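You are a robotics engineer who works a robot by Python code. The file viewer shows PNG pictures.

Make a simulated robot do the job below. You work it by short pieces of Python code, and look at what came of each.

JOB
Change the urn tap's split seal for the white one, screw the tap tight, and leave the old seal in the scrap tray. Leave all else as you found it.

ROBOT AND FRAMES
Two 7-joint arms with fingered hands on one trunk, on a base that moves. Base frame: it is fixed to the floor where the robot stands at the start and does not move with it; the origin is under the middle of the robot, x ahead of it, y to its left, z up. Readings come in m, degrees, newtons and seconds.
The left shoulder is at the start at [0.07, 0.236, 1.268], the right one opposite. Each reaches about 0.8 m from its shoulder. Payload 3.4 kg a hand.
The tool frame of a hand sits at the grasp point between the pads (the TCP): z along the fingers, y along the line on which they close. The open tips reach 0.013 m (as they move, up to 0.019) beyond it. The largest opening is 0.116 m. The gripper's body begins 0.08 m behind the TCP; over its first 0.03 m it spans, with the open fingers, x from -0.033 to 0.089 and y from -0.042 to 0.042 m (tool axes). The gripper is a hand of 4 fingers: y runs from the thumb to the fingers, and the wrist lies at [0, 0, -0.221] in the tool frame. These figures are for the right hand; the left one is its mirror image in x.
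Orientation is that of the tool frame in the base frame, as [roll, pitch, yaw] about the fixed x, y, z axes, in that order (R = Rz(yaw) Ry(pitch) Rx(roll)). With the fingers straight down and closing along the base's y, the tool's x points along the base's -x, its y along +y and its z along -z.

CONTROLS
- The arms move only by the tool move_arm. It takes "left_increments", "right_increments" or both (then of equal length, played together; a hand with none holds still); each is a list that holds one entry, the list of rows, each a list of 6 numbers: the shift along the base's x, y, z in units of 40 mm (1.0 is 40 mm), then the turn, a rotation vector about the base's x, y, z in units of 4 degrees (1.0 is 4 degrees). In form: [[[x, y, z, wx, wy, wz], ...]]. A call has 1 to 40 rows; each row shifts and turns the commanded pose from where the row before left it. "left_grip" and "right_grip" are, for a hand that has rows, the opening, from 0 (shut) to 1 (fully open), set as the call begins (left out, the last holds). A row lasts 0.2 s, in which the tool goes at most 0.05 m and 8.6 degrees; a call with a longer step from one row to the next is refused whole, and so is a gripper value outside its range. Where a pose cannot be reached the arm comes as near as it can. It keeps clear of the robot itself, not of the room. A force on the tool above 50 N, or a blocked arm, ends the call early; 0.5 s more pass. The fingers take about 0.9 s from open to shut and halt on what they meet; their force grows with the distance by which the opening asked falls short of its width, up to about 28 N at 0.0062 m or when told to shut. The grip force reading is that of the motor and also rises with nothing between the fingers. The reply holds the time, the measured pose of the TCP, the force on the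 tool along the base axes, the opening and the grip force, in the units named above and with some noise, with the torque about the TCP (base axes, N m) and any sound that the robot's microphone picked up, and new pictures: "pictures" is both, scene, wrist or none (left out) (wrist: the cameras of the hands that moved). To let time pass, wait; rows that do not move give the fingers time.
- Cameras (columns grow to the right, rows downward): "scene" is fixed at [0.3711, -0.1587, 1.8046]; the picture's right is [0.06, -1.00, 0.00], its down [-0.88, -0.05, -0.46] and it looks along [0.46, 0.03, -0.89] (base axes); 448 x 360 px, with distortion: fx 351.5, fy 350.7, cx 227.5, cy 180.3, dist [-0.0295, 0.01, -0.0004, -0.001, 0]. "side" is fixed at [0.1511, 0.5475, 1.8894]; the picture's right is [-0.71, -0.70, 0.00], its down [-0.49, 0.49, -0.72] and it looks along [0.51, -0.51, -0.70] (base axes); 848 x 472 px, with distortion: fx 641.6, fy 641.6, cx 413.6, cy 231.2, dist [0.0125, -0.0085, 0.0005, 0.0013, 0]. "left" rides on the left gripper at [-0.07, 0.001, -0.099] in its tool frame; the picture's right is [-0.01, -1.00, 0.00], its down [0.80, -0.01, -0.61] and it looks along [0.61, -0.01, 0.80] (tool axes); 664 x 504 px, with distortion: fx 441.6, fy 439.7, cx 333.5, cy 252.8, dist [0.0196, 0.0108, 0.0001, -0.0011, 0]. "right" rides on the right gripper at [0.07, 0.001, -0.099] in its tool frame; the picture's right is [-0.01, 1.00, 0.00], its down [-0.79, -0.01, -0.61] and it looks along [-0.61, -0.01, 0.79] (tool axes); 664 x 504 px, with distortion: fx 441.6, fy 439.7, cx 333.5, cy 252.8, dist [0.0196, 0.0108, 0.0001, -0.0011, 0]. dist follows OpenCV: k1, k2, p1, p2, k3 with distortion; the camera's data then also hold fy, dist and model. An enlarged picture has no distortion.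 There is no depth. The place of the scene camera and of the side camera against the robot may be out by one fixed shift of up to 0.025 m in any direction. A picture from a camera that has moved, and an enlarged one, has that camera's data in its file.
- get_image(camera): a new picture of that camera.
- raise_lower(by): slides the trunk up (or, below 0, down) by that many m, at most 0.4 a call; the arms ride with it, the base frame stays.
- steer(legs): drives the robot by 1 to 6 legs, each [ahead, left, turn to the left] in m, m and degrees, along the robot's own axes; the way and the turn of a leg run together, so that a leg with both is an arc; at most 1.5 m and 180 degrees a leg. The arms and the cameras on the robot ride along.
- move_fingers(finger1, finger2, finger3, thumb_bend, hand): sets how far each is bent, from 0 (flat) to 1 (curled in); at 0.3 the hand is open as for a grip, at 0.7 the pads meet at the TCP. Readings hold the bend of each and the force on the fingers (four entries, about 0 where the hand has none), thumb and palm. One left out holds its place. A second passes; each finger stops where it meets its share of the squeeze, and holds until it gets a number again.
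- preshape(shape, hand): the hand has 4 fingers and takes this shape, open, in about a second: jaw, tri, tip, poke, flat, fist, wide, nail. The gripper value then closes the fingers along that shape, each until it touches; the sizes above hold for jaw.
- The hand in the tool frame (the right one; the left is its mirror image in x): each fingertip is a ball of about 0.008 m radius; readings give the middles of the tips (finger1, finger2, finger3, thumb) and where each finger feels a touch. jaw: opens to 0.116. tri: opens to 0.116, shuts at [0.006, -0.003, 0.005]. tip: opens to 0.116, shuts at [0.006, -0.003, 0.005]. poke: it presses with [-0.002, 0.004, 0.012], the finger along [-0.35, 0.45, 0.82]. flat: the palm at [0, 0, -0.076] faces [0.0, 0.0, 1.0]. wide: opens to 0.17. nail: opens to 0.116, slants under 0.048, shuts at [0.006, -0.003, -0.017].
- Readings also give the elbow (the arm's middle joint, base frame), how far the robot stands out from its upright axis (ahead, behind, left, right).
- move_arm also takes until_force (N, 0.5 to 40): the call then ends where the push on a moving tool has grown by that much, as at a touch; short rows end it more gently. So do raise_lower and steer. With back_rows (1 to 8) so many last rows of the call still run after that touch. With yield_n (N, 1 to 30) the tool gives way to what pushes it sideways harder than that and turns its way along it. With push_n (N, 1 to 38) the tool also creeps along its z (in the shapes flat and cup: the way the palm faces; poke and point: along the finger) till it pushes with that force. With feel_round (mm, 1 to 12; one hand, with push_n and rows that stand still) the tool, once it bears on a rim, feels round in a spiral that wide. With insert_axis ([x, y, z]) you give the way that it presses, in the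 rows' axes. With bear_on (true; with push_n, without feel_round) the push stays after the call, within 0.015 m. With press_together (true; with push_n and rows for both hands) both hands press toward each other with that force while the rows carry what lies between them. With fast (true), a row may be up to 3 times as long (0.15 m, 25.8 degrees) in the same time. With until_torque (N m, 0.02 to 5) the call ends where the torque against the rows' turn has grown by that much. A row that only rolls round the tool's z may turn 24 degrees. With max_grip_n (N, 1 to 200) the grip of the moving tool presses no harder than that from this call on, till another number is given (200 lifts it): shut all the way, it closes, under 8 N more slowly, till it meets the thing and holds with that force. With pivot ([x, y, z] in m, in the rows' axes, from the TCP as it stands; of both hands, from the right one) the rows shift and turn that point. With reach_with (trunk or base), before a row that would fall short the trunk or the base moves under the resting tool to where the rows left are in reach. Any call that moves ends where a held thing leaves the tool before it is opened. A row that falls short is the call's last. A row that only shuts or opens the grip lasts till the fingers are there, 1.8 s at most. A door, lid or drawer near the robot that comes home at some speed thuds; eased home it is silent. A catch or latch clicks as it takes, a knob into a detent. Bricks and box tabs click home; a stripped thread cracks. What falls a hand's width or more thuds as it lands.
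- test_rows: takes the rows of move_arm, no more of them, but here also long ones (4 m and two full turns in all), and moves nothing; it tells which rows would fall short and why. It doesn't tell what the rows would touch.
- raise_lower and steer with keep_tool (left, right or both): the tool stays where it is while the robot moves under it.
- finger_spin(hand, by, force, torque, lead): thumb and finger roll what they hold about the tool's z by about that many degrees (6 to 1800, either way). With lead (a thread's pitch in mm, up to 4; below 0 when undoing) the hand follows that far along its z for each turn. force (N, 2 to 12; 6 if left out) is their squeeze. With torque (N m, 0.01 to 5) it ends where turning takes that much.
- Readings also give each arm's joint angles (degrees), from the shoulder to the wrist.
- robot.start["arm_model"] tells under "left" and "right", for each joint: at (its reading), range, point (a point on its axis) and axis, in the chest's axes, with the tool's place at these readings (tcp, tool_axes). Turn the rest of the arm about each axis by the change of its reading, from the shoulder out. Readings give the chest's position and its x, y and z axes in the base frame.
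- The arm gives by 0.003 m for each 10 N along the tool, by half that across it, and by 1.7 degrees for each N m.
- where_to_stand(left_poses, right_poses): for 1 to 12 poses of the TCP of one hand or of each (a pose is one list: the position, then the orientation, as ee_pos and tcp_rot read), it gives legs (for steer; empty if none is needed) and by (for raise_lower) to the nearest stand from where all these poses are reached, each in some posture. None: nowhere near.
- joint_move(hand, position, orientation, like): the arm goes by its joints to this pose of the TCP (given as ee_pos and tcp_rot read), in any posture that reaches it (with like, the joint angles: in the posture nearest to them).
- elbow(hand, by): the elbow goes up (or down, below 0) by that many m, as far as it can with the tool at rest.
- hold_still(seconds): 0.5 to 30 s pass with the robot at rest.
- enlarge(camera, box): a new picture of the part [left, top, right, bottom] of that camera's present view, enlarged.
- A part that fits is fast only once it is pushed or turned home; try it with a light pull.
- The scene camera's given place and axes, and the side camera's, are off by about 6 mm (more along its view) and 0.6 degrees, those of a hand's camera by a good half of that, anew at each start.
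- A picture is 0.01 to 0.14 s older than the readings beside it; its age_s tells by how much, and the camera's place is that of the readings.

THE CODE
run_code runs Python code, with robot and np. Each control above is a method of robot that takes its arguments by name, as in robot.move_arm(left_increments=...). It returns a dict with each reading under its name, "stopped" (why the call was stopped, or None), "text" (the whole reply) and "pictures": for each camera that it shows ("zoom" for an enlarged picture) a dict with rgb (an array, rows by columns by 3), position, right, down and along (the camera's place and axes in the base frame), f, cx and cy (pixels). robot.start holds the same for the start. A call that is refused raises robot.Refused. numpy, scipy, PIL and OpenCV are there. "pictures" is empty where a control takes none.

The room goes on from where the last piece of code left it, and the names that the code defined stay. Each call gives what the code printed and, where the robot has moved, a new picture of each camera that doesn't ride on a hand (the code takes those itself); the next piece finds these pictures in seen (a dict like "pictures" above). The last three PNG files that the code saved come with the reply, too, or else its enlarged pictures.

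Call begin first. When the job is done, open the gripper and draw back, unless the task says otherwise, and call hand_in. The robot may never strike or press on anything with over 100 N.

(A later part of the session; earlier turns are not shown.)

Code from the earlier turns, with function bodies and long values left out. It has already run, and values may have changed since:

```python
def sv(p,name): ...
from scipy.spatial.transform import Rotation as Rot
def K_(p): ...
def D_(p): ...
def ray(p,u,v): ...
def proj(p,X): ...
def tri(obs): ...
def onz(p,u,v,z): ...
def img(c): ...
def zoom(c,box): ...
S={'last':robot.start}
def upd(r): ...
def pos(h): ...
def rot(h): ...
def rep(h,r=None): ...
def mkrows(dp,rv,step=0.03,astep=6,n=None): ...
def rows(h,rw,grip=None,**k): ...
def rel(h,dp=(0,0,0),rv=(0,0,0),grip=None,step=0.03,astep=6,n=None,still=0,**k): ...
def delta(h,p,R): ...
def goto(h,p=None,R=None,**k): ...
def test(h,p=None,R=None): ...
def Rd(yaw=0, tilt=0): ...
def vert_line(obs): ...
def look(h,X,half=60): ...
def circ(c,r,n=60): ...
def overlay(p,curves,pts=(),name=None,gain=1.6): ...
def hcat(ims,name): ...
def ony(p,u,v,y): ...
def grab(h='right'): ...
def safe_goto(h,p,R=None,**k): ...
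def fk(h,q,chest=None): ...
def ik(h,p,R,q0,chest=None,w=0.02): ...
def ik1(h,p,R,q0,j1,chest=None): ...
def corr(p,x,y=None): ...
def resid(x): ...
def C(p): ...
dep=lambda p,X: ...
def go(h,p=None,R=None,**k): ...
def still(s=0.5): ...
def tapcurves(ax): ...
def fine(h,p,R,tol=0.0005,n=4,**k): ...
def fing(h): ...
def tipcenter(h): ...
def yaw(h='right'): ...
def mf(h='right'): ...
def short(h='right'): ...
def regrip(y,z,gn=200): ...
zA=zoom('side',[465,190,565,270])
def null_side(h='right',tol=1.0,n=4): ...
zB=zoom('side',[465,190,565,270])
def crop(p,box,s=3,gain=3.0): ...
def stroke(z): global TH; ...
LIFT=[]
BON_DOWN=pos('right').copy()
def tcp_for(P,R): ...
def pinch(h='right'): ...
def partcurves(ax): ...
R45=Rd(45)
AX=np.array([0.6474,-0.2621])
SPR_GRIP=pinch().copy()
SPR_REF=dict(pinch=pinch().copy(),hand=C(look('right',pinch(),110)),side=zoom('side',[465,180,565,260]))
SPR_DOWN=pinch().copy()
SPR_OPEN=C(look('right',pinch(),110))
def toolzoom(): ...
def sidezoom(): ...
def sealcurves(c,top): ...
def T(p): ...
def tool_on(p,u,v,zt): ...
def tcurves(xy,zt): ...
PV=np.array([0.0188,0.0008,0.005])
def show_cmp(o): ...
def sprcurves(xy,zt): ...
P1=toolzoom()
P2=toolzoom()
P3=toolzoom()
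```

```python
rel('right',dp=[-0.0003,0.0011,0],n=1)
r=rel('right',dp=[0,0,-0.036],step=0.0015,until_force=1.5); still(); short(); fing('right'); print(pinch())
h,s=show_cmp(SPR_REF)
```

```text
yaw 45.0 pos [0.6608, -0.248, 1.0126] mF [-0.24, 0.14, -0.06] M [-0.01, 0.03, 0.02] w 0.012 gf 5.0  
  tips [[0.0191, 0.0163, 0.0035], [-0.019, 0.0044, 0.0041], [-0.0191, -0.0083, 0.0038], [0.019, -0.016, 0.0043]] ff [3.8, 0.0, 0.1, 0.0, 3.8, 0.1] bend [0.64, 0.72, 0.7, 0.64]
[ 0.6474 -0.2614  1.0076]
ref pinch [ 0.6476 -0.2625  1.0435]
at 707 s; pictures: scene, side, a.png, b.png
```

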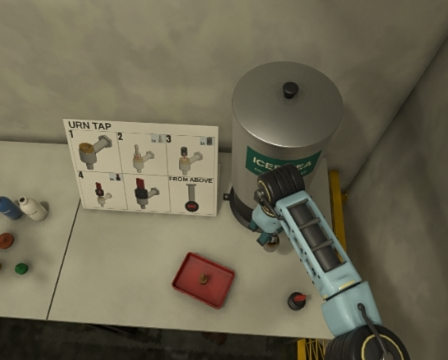

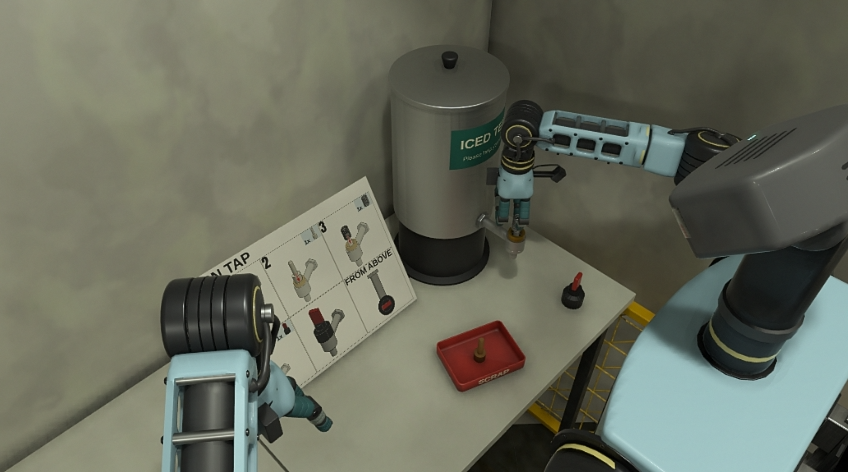

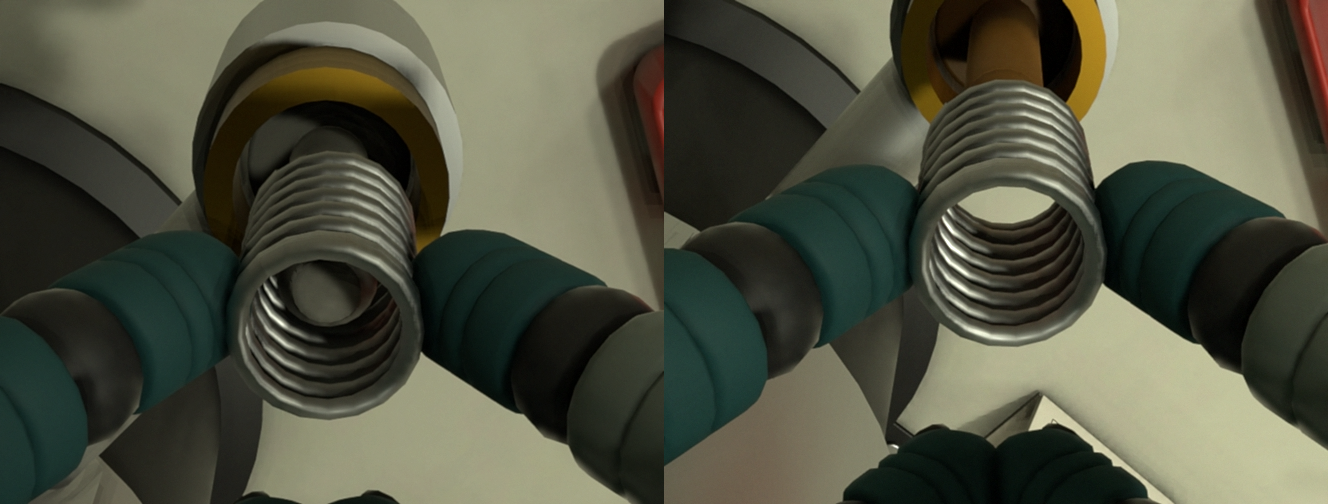

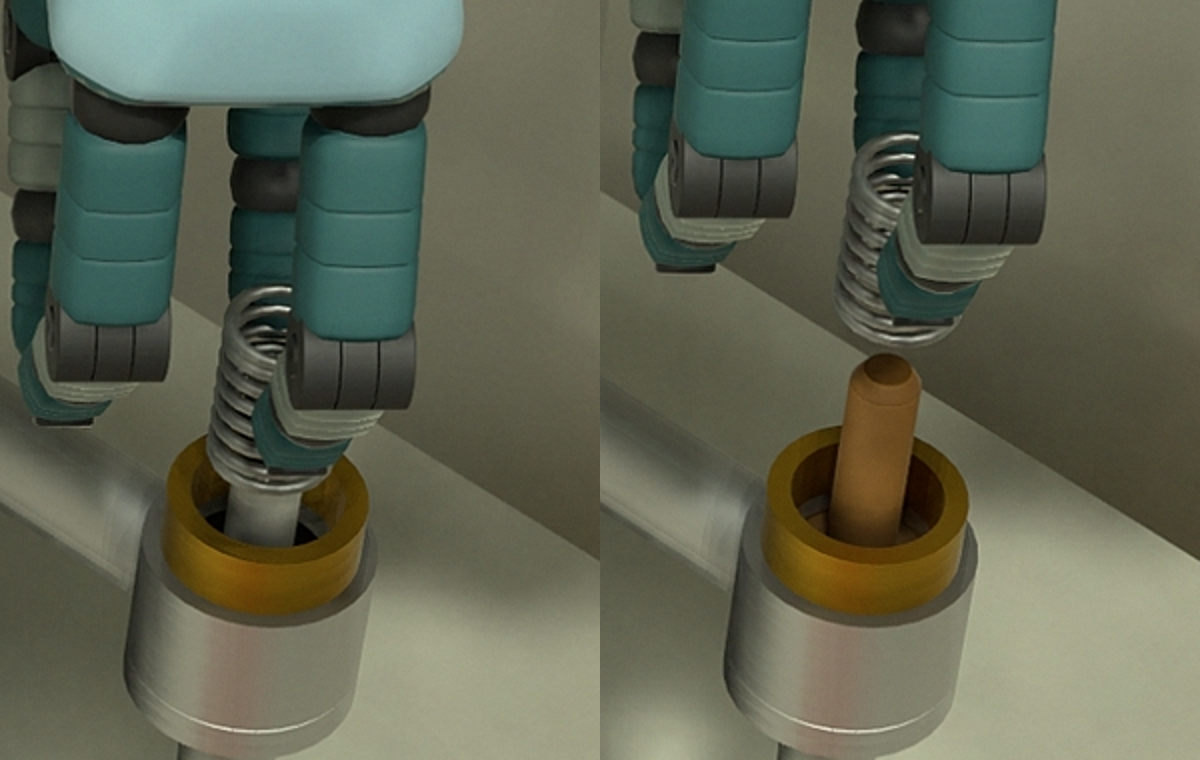

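```python
rel('right',dp=[-0.0003,-0.0003,0],n=1)
r=rel('right',dp=[0,0,-0.027],step=0.001,until_force=1.5); still(); short(); fing('right'); print(pinch(),SPR_GRIP)
h0=toolzoom()
if pinch()[2]<0.988:
    rel('right',grip=0.34,n=1,still=3)
    rel('right',dp=[0,0,0.07],step=0.004,still=3); short()
s=sidezoom()
hcat([overlay(h0,[],gain=1.4),overlay(toolzoom(),[],gain=1.4)],'a.png')
hcat([crop(s,(300,60,600,440),2,1.7),crop(LIFT[2][1],(300,60,600,440),2,1.7)],'b.png')
```

```text
STOPPED stopped in row 25 (right hand): the force on the tool changed by as much as was asked; the commanded pose now lies on the row's line, as far along as the tool got
yaw 45.0 pos [0.6608, -0.2487, 0.9903] mF [0.22, -0.27, 0.46] M [0.0, -0.01, -0.04] w 0.0111 gf 5.1  
  tips [[0.0189, 0.0165, 0.005], [-0.019, 0.0044, 0.0041], [-0.0191, -0.0083, 0.0038], [0.0186, -0.0145, 0.0043]] ff [4.3, 0.0, 0.1, 0.1, 5.0, 0.0] bend [0.64, 0.72, 0.7, 0.64]
[ 0.6474 -0.2621  0.9853] [ 0.6469 -0.2624  0.9841]
yaw 45.0 pos [0.6603, -0.2494, 1.0617] mF [-0.17, 0.14, -0.01] M [-0.03, 0.01, -0.01] w 0.0396 gf 0.1
at 719 s; pictures: scene, side, a.png, b.png
```

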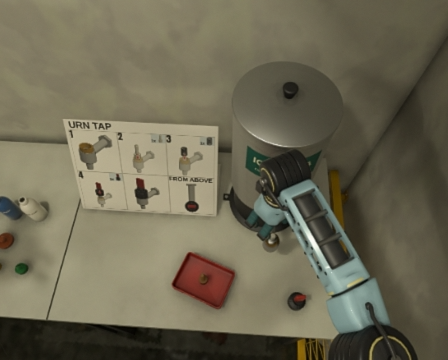

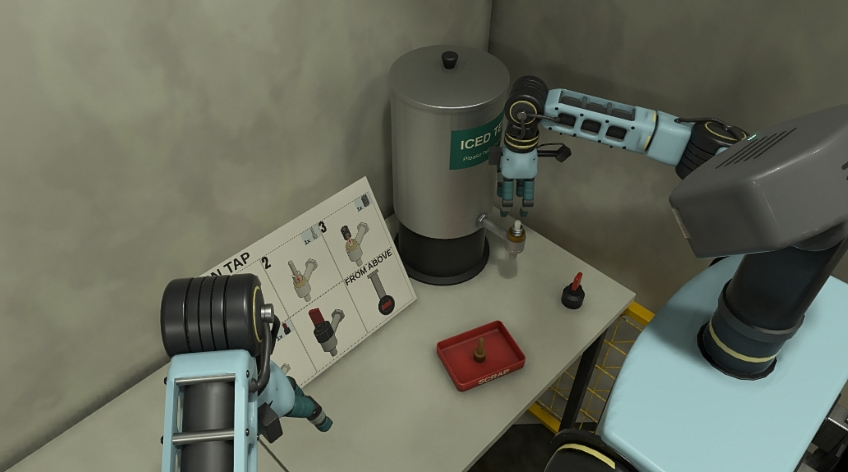

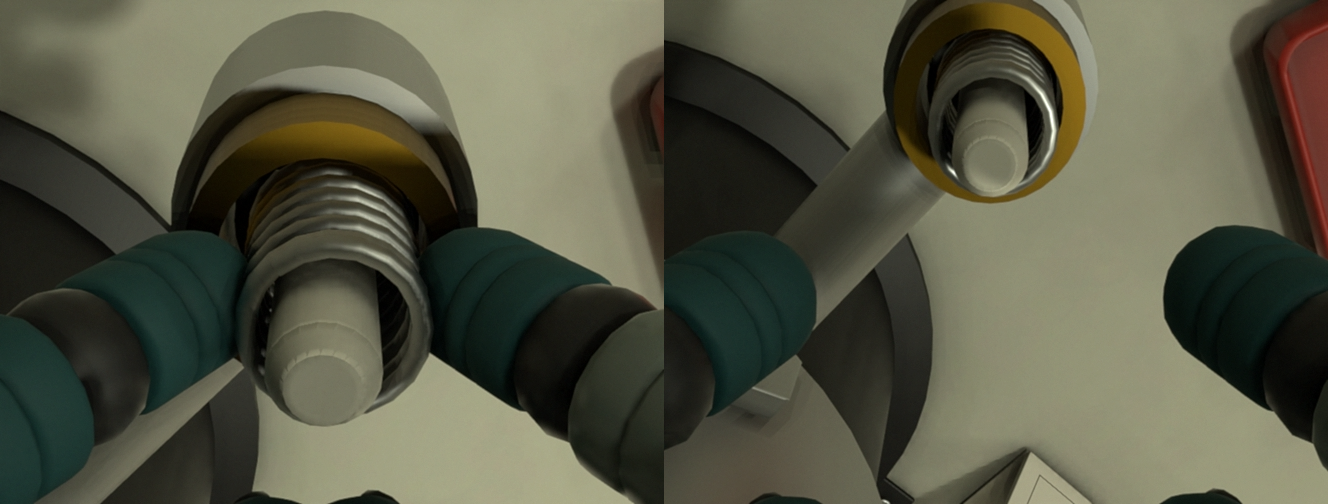

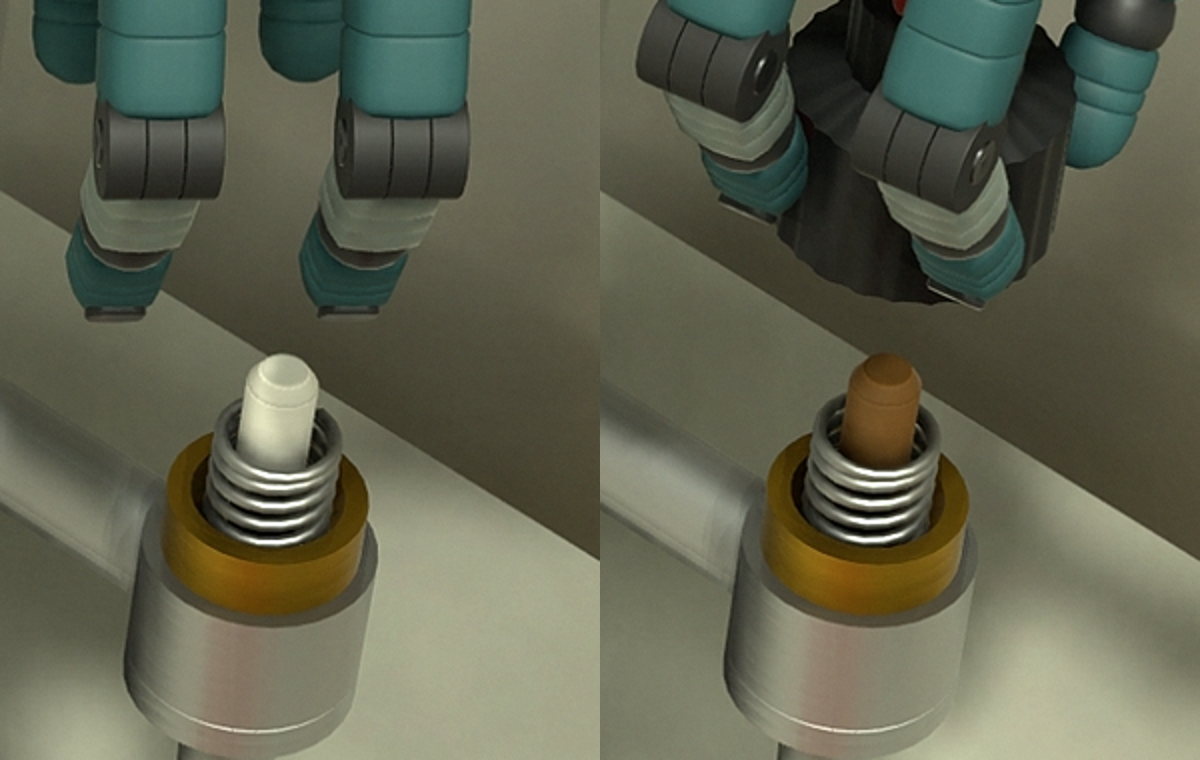

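```python
BP=BON_DOWN[:2].copy()
go('right',[*BP,1.06],R45,step=0.015)
upd(robot.preshape(shape='jaw',hand='right'))
R75=Rd(75)
go('right',[*BP,0.91],R75,grip=0.52,step=0.015); still(); short(); print(S['last']['right_joint angles'],S['last']['right_elbow'])
B1=toolzoom()
def handle_curves(c,zb,ang):
    out=[]
    for z in(zb+0.052,zb+0.081):
        q=np.array([[.005,.012],[.005,-.012],[-.005,-.012],[-.005,.012],[.005,.012]]);pts=np.concatenate([np.linspace(q[i],q[i+1],25) for i in range(4)])
        pts=Rot.from_euler('z',ang,degrees=True).apply(np.c_[pts,np.zeros(len(pts))]);out.append(pts+[*c,z])
    return out+[circ([*c,zb+dz],r,120) for dz,r in((0,.022),(0.027,.022),(0.051,.0135))]
overlay(B1,handle_curves(BP,0.780,13),[],'a.png',gain=1.5)
```

```text
yaw 74.8 pos [0.5348, -0.3501, 0.9103] mF [-0.36, 0.42, -0.12] M [0.0, -0.01, 0.0] w 0.0608 gf 0.1  
[47.4, 78.5, -73.3, 98.7, -102.6, 66.7, 36.9] [0.2651, -0.4253, 1.2575]
at 726 s; pictures: scene, side, a.png
```

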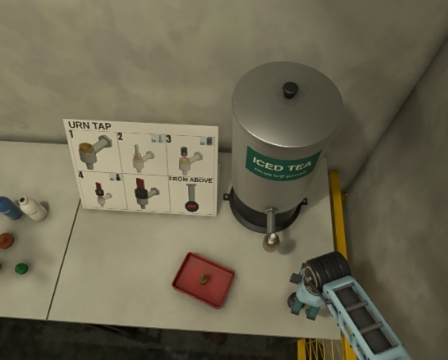

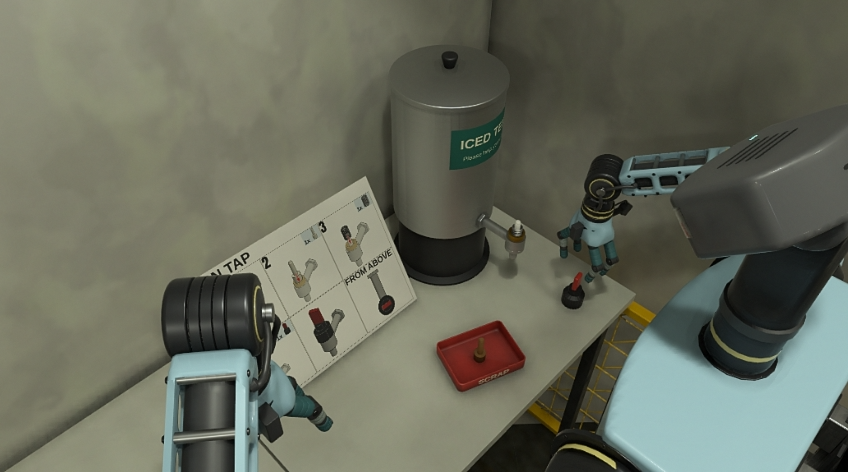

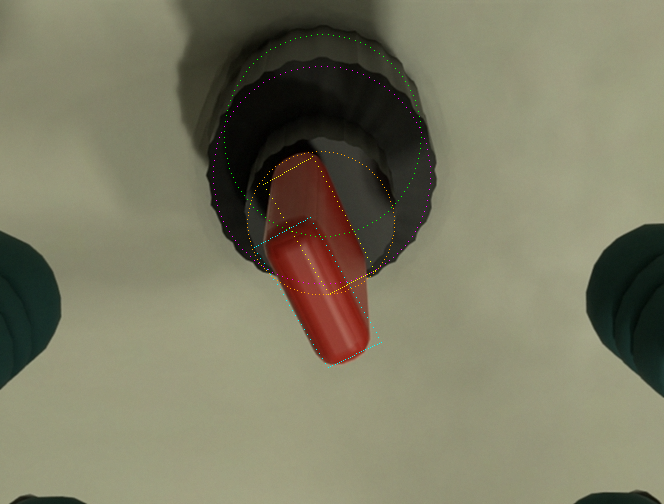

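```python
BP2=BP+R75.apply([0.0008,0,0])[:2]
go('right',[*BP2,0.83],R75,step=0.008,until_force=3)
go('right',[*BP2,0.7995],R75,step=0.003,until_force=3); still(); short()
rel('right',grip=0.0,n=1,still=5,max_grip_n=18); short(); fing('right'); print(tipcenter('right'))
rel('right',n=1,still=3); null_side(); short()
G1=C(img('right'))
rel('right',dp=[0,0,0.03],step=0.004,still=3); short(); fing('right'); print(tipcenter('right'))
G2=C(img('right'))
hcat([overlay(T(g),[circ([0,0,z],r,120) for z,r in((0.019,.022),(-0.008,.022),(-0.032,.0135))],[[0,0,-0.062]],gain=1.6) for g in(G1,G2,LIFT[2][2])],'a.png')
```

```text
yaw 74.9 pos [0.534, -0.3502, 0.7998] mF [-0.01, 0.13, -0.11] M [0.0, -0.02, -0.04] w 0.0608 gf 0.1  
yaw 74.9 pos [0.534, -0.3503, 0.7997] mF [-0.1, 0.02, -0.05] M [-0.01, 0.03, -0.02] w 0.0268 gf 18.0  
  tips [[0.0185, 0.0183, 0.004], [-0.0186, 0.021, 0.0036], [-0.0192, -0.0206, 0.0042], [0.0191, -0.0192, 0.003]] ff [17.5, 15.4, 16.3, 0.0, 13.7, 0.1] bend [0.62, 0.61, 0.61, 0.61]
(array([-0.0011, -0.0004,  0.0037]), array([ 0.5347, -0.3493,  0.796 ]), np.float64(0.027364850642299716))
yaw 74.9 pos [0.534, -0.3503, 0.7998] mF [0.2, -0.16, 0.29] M [0.0, -0.03, 0.04] w 0.0269 gf 18.2  
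yaw 74.7 pos [0.5334, -0.3512, 0.8308] mF [-0.03, -0.17, -0.66] M [-0.01, -0.02, 0.05] w 0.0268 gf 17.9  
  tips [[0.0185, 0.0183, 0.004], [-0.0186, 0.021, 0.0036], [-0.0192, -0.0206, 0.0042], [0.0187, -0.0189, 0.0027]] ff [18.2, 16.8, 17.3, 0.0, 14.4, 0.0] bend [0.62, 0.61, 0.62, 0.61]
(array([-0.0013, -0.0002,  0.0036]), array([ 0.5339, -0.35  ,  0.8272]), np.float64(0.027245908739842045))
at 739 s; pictures: scene, side, a.png
```

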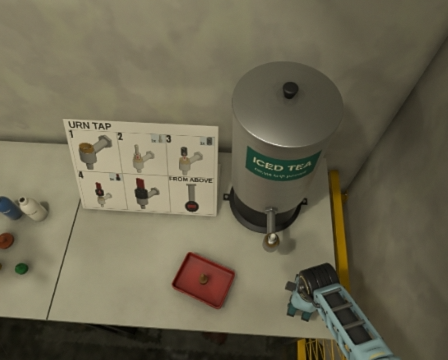

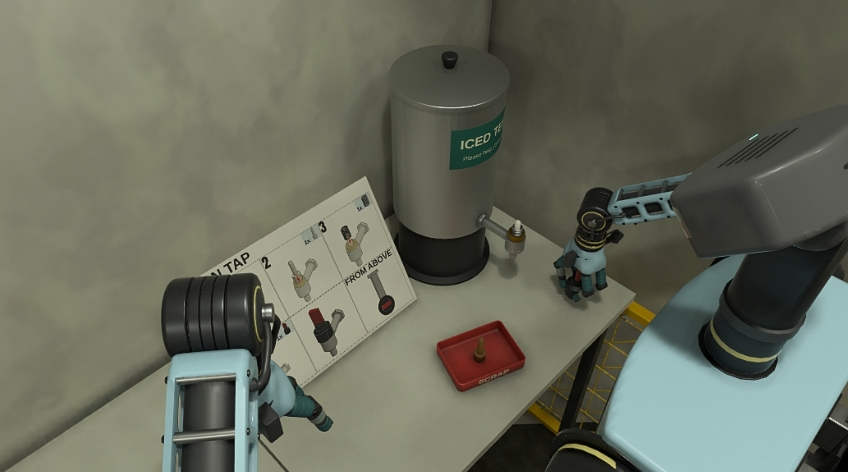

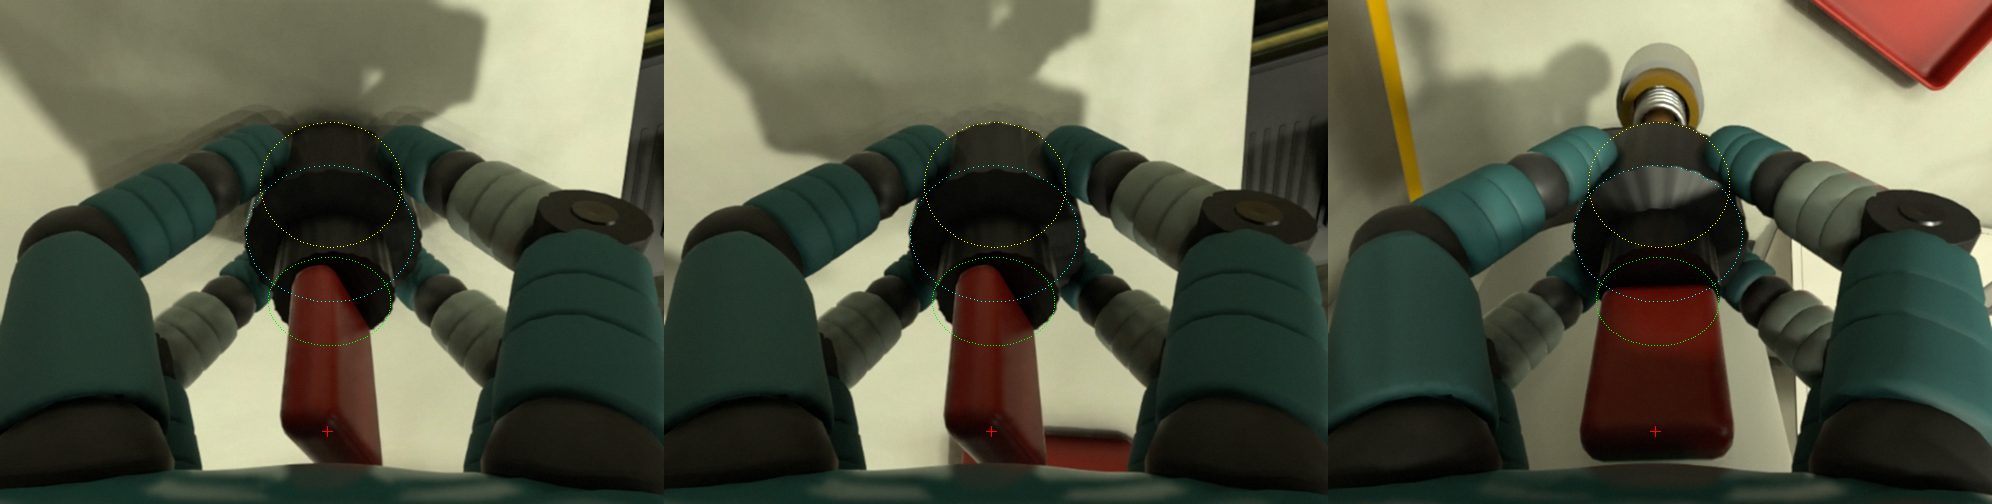

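```python
R68=Rd(68)
BOFF=np.array([-0.0009,0,0])
AXB=np.array([0.6474,-0.2618])
tb=lambda z,R=R68: np.array([*AXB,z])-R.apply(BOFF)
go('right',[*BP2,1.07],R68,step=0.015)
go('right',tb(1.07),R68,step=0.012)
go('right',tb(1.04),R68,step=0.004,until_force=2); still(); short(); fing('right')
s=sidezoom(); h=C(img('right'))
hcat([crop(s,(300,60,600,440),2,2),crop(LIFT[0][1],(300,60,600,440),2,2)],'b.png'); print(LIFT[0][0])
overlay(toolzoom(),partcurves(AX),[],'a.png',gain=1.8)
```

```text
yaw 67.8 pos [0.6469, -0.2612, 1.04] mF [-0.1, 0.23, -0.76] M [-0.01, -0.02, 0.0] w 0.0257 gf 18.6  
  tips [[0.0185, 0.0183, 0.004], [-0.0186, 0.021, 0.0036], [-0.0196, -0.0204, 0.004], [0.0191, -0.0188, 0.0039]] ff [19.4, 19.3, 20.7, 0.1, 18.7, 0.1] bend [0.63, 0.61, 0.62, 0.62]
[ 0.6474 -0.2619  1.0396]
at 749 s; pictures: scene, side, b.png, a.png
```

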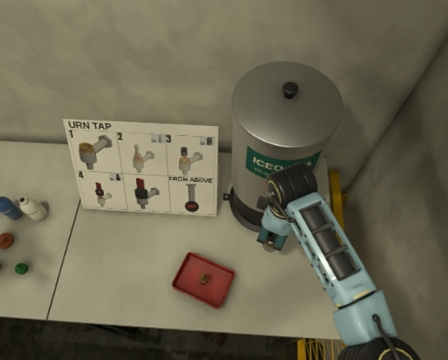

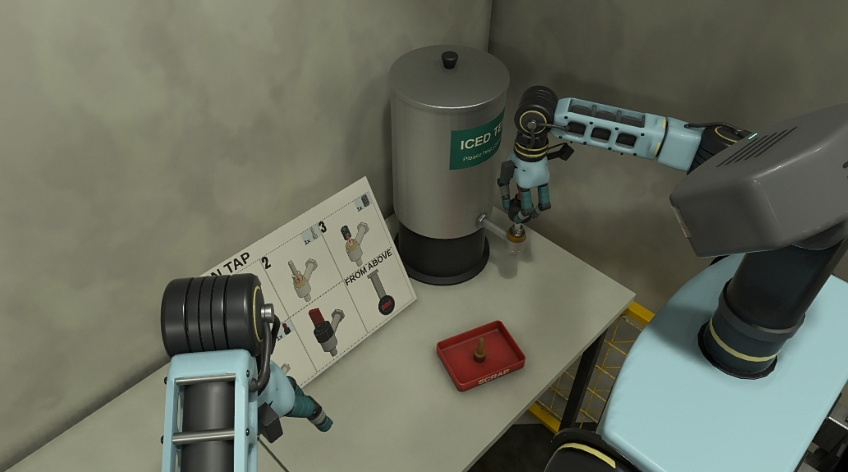

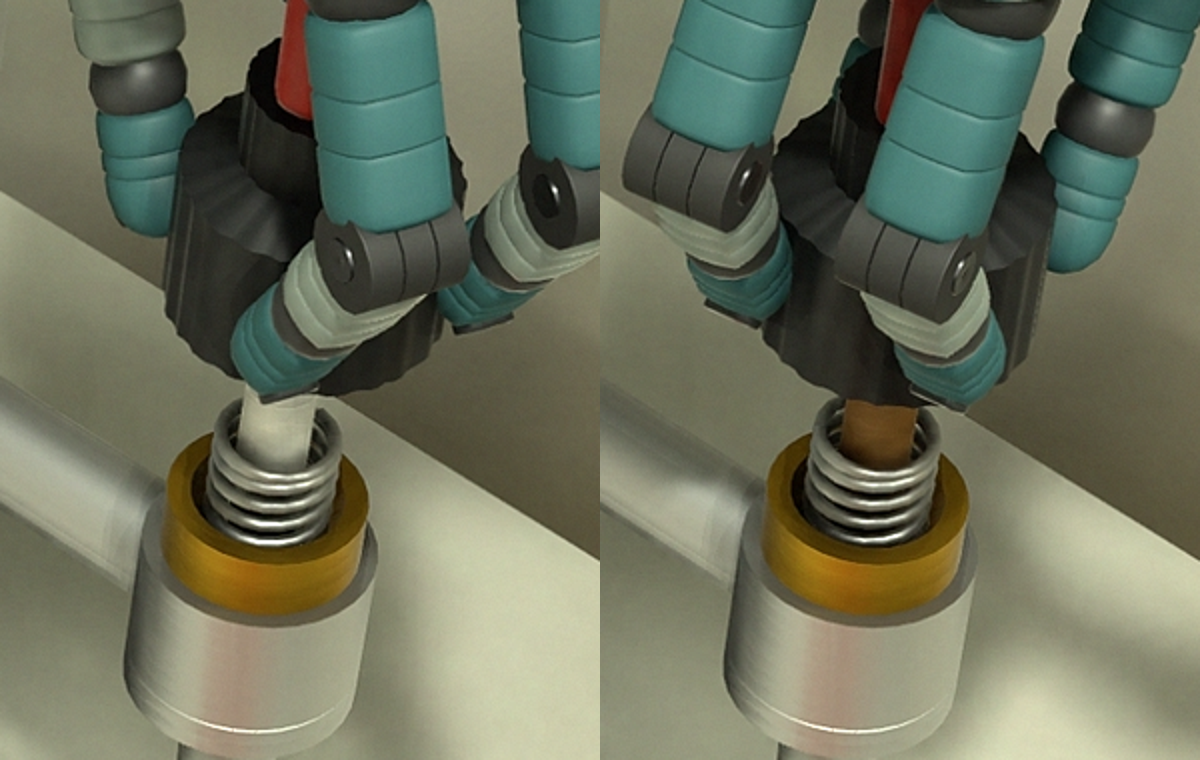

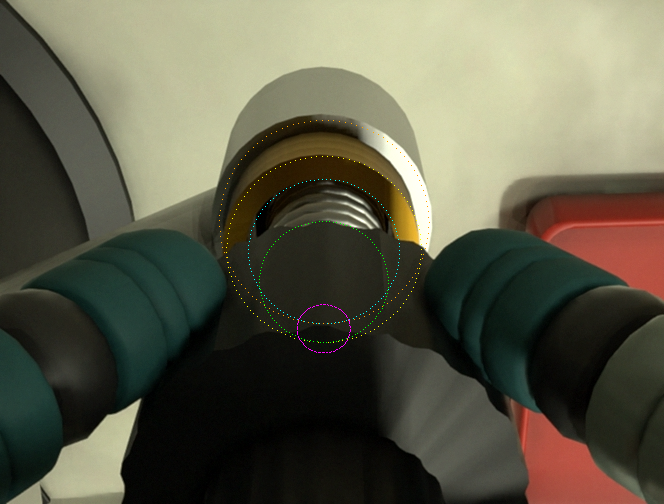

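```python
rel('right',dp=[0.0003,0.0005,0],n=1)
r=rel('right',dp=[0,0,-0.032],step=0.001,until_force=1.8); still(); short()
s=sidezoom(); crop(s,(300,60,600,440),2,2).save('b.png')
overlay(toolzoom(),partcurves(AX),[],'a.png',gain=1.8)
```

```text
yaw 67.8 pos [0.6469, -0.2633, 1.0087] mF [0.19, 0.09, -0.46] M [0.04, 0.0, 0.02] w 0.0257 gf 18.2
at 757 s; pictures: scene, side, b.png, a.png
```

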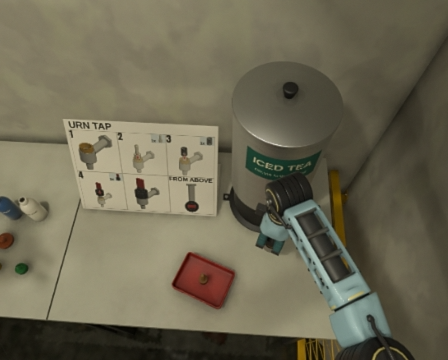

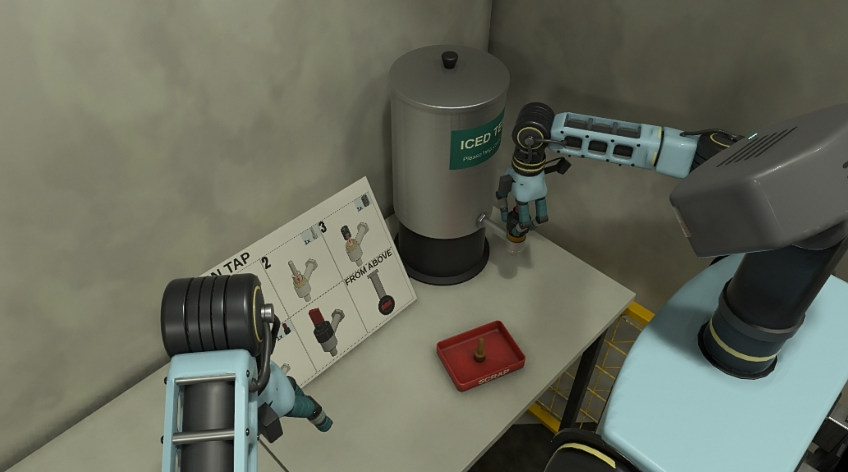

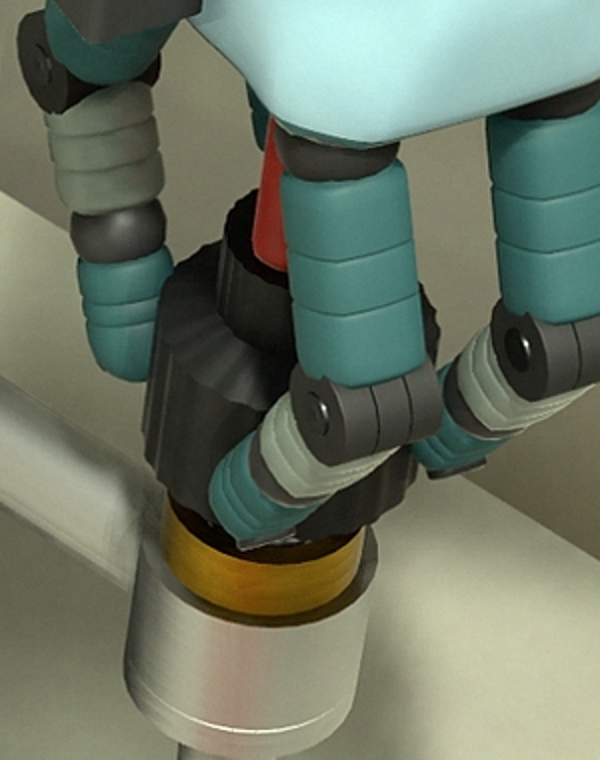

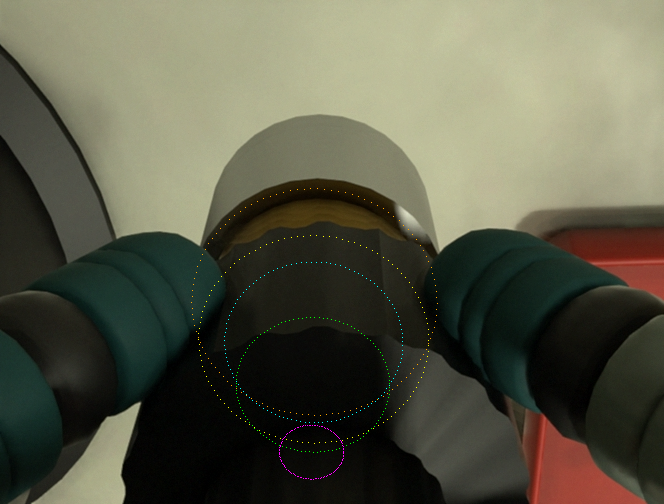

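```python
rel('right',dp=[0.0004,0.0,0],n=1)
r=rel('right',dp=[0,0,-0.021],step=0.0007,until_force=3); still(); short(); print(S['last']['right_tcp_rot'])
s=zoom('side',[465,190,565,270]); hcat([crop(s,(300,100,600,400),2,2),crop(zB,(300,100,600,400),2,2)],'b.png')
overlay(C(img('right')),[],[],'a.png',gain=1.8)
```

```text
STOPPED stopped in row 28 (right hand): the force on the tool changed by as much as was asked; the commanded pose now lies on the row's line, as far along as the tool got
yaw 67.6 pos [0.6475, -0.2626, 0.9893] mF [2.77, -1.45, -0.57] M [-0.03, -0.03, -0.01] w 0.0258 gf 18.2  
[179.8, 0.1, -112.4]
at 764 s; pictures: scene, side, b.png, a.png
```

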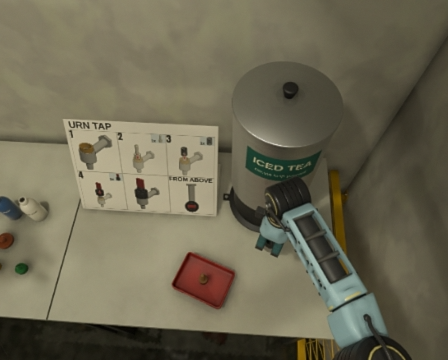

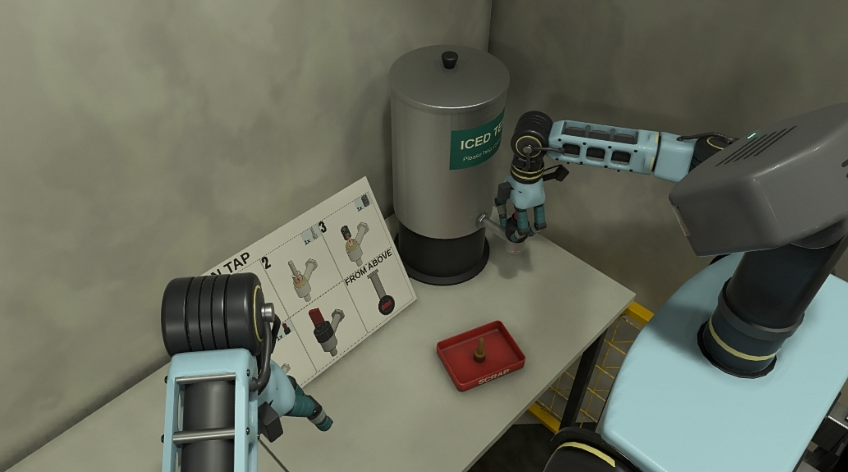

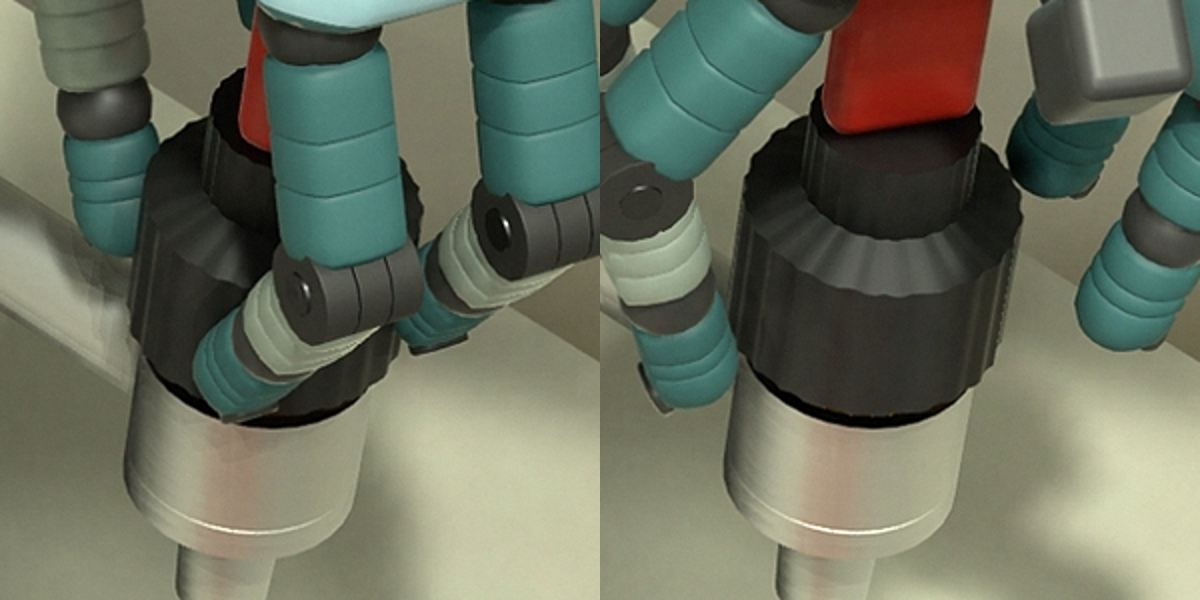

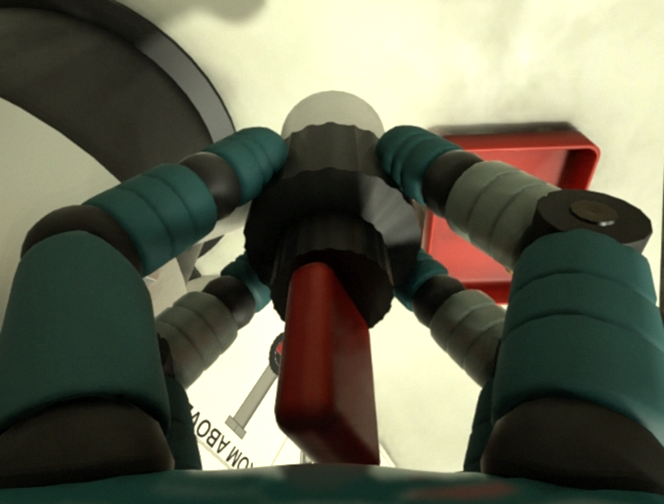

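```python
rel('right',n=1,still=3); null_side(); short()
for i in range(4):
    if mf()[2]>2.0: break
    rel('right',dp=[0,0,-0.0006],n=1,still=3); short()
y0=yaw(); ON=0
for i in range(7):
    r=rel('right',dp=[0,0,-0.00008],rv=[0,0,-14.5],astep=3,still=3,until_torque=0.25,pivot=rot('right').apply(BOFF).tolist()); short()
    if r['stopped'] or np.linalg.norm(mf())>9: break
ON=y0-yaw(); print(ON)
r=rel('right',dp=[0,0,0.0025],n=2,still=3); short()
r=rel('right',dp=[0,0,-0.0018],n=2,still=3); short()
s=zoom('side',[465,190,565,270]); hcat([crop(s,(300,100,600,400),2,2),crop(zB,(300,100,600,400),2,2)],'b.png')
overlay(C(img('right')),[],[],'a.png',gain=1.8)
```

```text
yaw 67.7 pos [0.6475, -0.2627, 0.9894] mF [0.3, -0.29, -1.22] M [-0.03, 0.0, 0.0] w 0.0254 gf 18.2  
yaw 67.6 pos [0.6476, -0.2627, 0.9894] mF [0.1, -0.25, -1.07] M [-0.05, -0.02, -0.01] w 0.0254 gf 17.6  
yaw 67.6 pos [0.6476, -0.2627, 0.9893] mF [-0.33, -0.38, 1.08] M [-0.01, 0.02, 0.0] w 0.0254 gf 18.2  
yaw 67.6 pos [0.6476, -0.2627, 0.9893] mF [-0.42, -0.26, 1.45] M [-0.01, 0.02, -0.01] w 0.0254 gf 18.3  
yaw 67.6 pos [0.6475, -0.2627, 0.9891] mF [-0.49, -1.11, 3.64] M [0.01, -0.01, -0.09] w 0.0257 gf 18.0  
yaw 53.6 pos [0.6474, -0.2625, 0.9891] mF [-1.1, -0.95, 3.48] M [0.05, 0.02, 0.07] w 0.0257 gf 18.0  
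yaw 39.0 pos [0.6472, -0.2623, 0.9889] mF [-0.88, -0.88, 3.95] M [0.0, -0.01, 0.06] w 0.0258 gf 18.1  
yaw 24.3 pos [0.6472, -0.2621, 0.9889] mF [-0.54, -0.97, 3.22] M [0.0, -0.01, 0.04] w 0.0258 gf 17.5  
yaw 9.8 pos [0.6469, -0.2618, 0.989] mF [0.33, -0.95, 3.87] M [0.03, 0.01, 0.02] w 0.0258 gf 17.8  
yaw -4.7 pos [0.6469, -0.2617, 0.9889] mF [-0.26, -0.77, 3.92] M [0.04, -0.07, 0.02] w 0.0257 gf 18.4  
yaw -18.9 pos [0.647, -0.2615, 0.989] mF [0.83, -0.23, 1.54] M [0.03, -0.04, 0.01] w 0.0257 gf 17.4  
yaw -33.8 pos [0.6471, -0.2613, 0.9888] mF [2.36, -2.84, 2.32] M [0.02, -0.03, 0.04] w 0.0257 gf 17.8  
101.40000000000003
yaw -33.8 pos [0.6471, -0.2613, 0.989] mF [3.07, -2.33, -1.8] M [-0.01, -0.04, 0.02] w 0.0257 gf 18.3  
yaw -33.8 pos [0.647, -0.2613, 0.9889] mF [3.35, -2.66, 1.94] M [-0.02, -0.04, -0.05] w 0.0257 gf 17.9
at 792 s; pictures: scene, side, b.png, a.png
```

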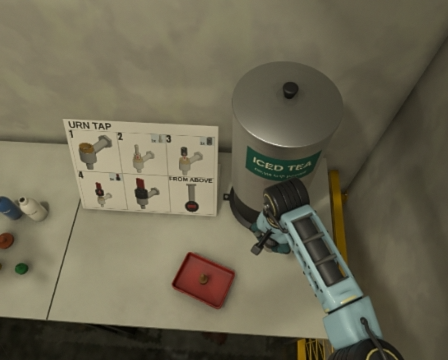

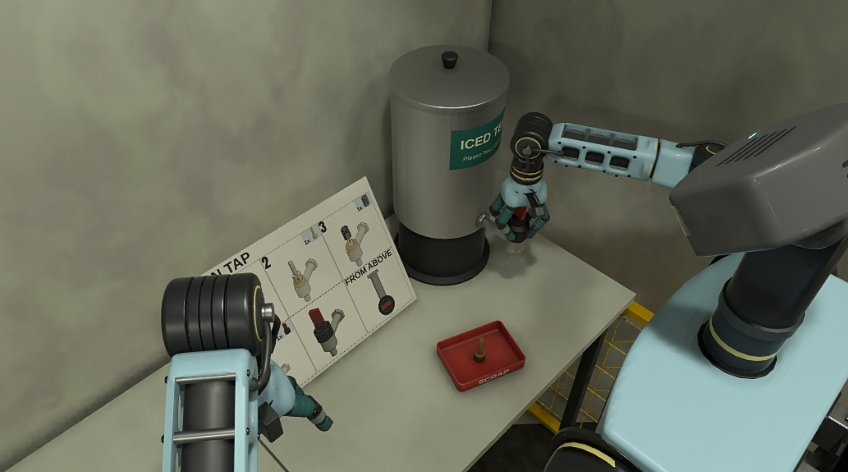

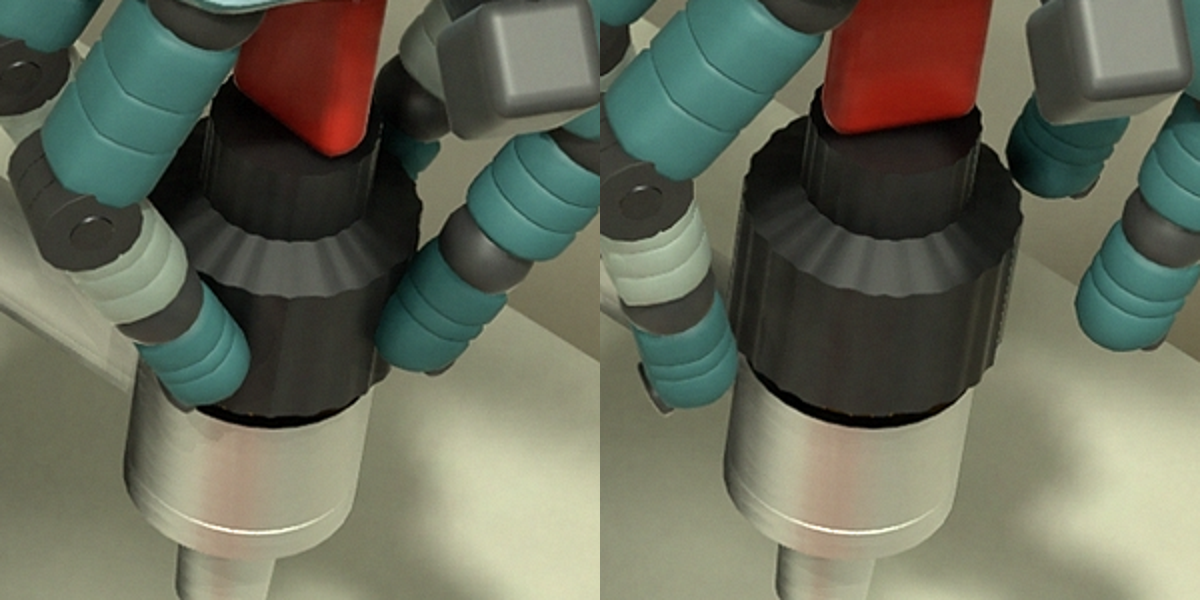

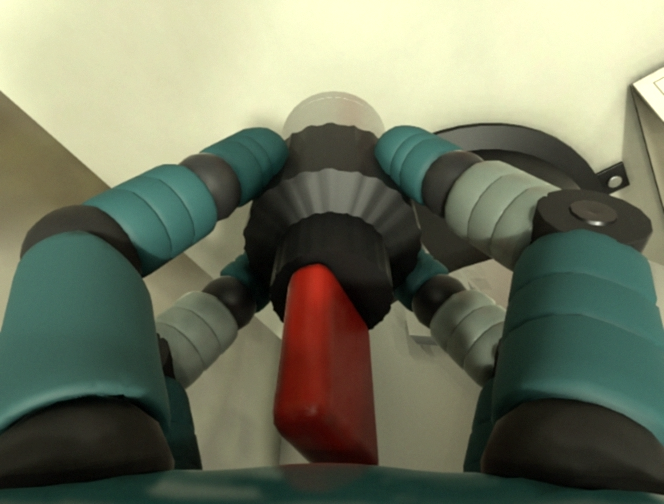

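```python
AX=np.array([0.6475,-0.2620])
def stroke_on(deg=105,tq=0.22,pull=False):
    global ON
    z=0.9905-ON/360*0.002
    regrip(70,z,18); null_side(tol=1.5,n=2)
    rel('right',dp=[0,0,-0.0006],n=1)
    y0=yaw()
    for i in range(3):
        r=rel('right',dp=[0,0,-0.002*deg/3/360],rv=[0,0,-deg/3],astep=3.5,still=3,until_torque=tq)
        print('  ON %.0f'%(ON+y0-yaw()),end=' ');short()
        if r['stopped'] or np.linalg.norm(mf())>10: ON+=y0-yaw(); return 'stop'
    ON+=y0-yaw()
    if pull:
        rel('right',dp=[0,0,0.003],n=2,still=3); print('pull',end=' ');short(); rel('right',dp=[0,0,-0.0025],n=2,still=1)
    return 'ok'
for k in range(3):
    st=stroke_on(pull=(k==0))
    if st!='ok':break
s=zoom('side',[465,190,565,270]); hcat([crop(s,(300,100,600,400),2,2),crop(zA,(300,100,600,400),2,2)],'b.png')
```

```text
yaw 70.1 pos [0.6483, -0.2604, 0.9886] mF [0.56, 0.09, 0.04] M [-0.01, -0.02, 0.03] w 0.0279 gf 13.2  
  centre (array([ 0.0002, -0.0002,  0.0042]), array([ 0.6485, -0.2607,  0.9844]), np.float64(0.02784299149256456))
  ON 136 yaw 35.2 pos [0.6486, -0.2605, 0.9884] mF [3.65, 0.23, -0.18] M [0.0, -0.06, 0.05] w 0.028 gf 18.0  
  ON 171 yaw 0.3 pos [0.6488, -0.2618, 0.9887] mF [3.11, 0.17, 0.06] M [-0.01, -0.03, 0.03] w 0.0279 gf 18.1  
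  ON 206 yaw -34.9 pos [0.6489, -0.2621, 0.9885] mF [3.56, -1.48, -0.08] M [0.01, -0.08, 0.02] w 0.0279 gf 17.7  
pull yaw -34.9 pos [0.6489, -0.2622, 0.9888] mF [3.76, -1.12, -4.98] M [0.0, -0.04, 0.06] w 0.0277 gf 17.6  
yaw 70.1 pos [0.6486, -0.2626, 0.9889] mF [0.39, -0.13, 0.15] M [-0.01, 0.04, 0.04] w 0.0269 gf 18.4  
  centre (array([-0.0004,  0.0002,  0.0038]), array([ 0.6485, -0.2622,  0.9851]), np.float64(0.027870045796395633))
  ON 241 yaw 35.1 pos [0.6486, -0.2629, 0.9886] mF [-0.96, -0.13, -0.04] M [-0.03, 0.05, 0.03] w 0.0269 gf 18.2  
  ON 276 yaw 0.1 pos [0.6484, -0.2628, 0.9884] mF [-0.92, 0.15, -0.14] M [-0.02, 0.05, 0.05] w 0.0263 gf 18.0  
  ON 312 yaw -35.2 pos [0.6471, -0.2614, 0.9882] mF [-0.45, -0.22, 0.0] M [-0.01, 0.04, 0.07] w 0.0266 gf 17.8  
yaw 70.0 pos [0.6482, -0.2613, 0.9896] mF [0.5, -0.05, -0.01] M [-0.01, 0.02, 0.02] w 0.0278 gf 17.7  
  centre (array([ 0.0004, -0.0002,  0.0041]), array([ 0.6483, -0.2617,  0.9855]), np.float64(0.0276828922712346))
  ON 346 yaw 35.3 pos [0.6484, -0.2614, 0.9894] mF [-0.61, 0.09, -0.12] M [0.03, 0.04, 0.07] w 0.0277 gf 18.2  
  ON 381 yaw 0.3 pos [0.6484, -0.2616, 0.9892] mF [2.89, -0.43, -0.03] M [0.01, 0.05, 0.04] w 0.0271 gf 18.0  
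  ON 416 yaw -34.6 pos [0.6485, -0.2617, 0.9895] mF [0.26, 0.71, -0.37] M [0.01, 0.01, 0.07] w 0.0267 gf 17.7
at 851 s; pictures: scene, side, b.png
```

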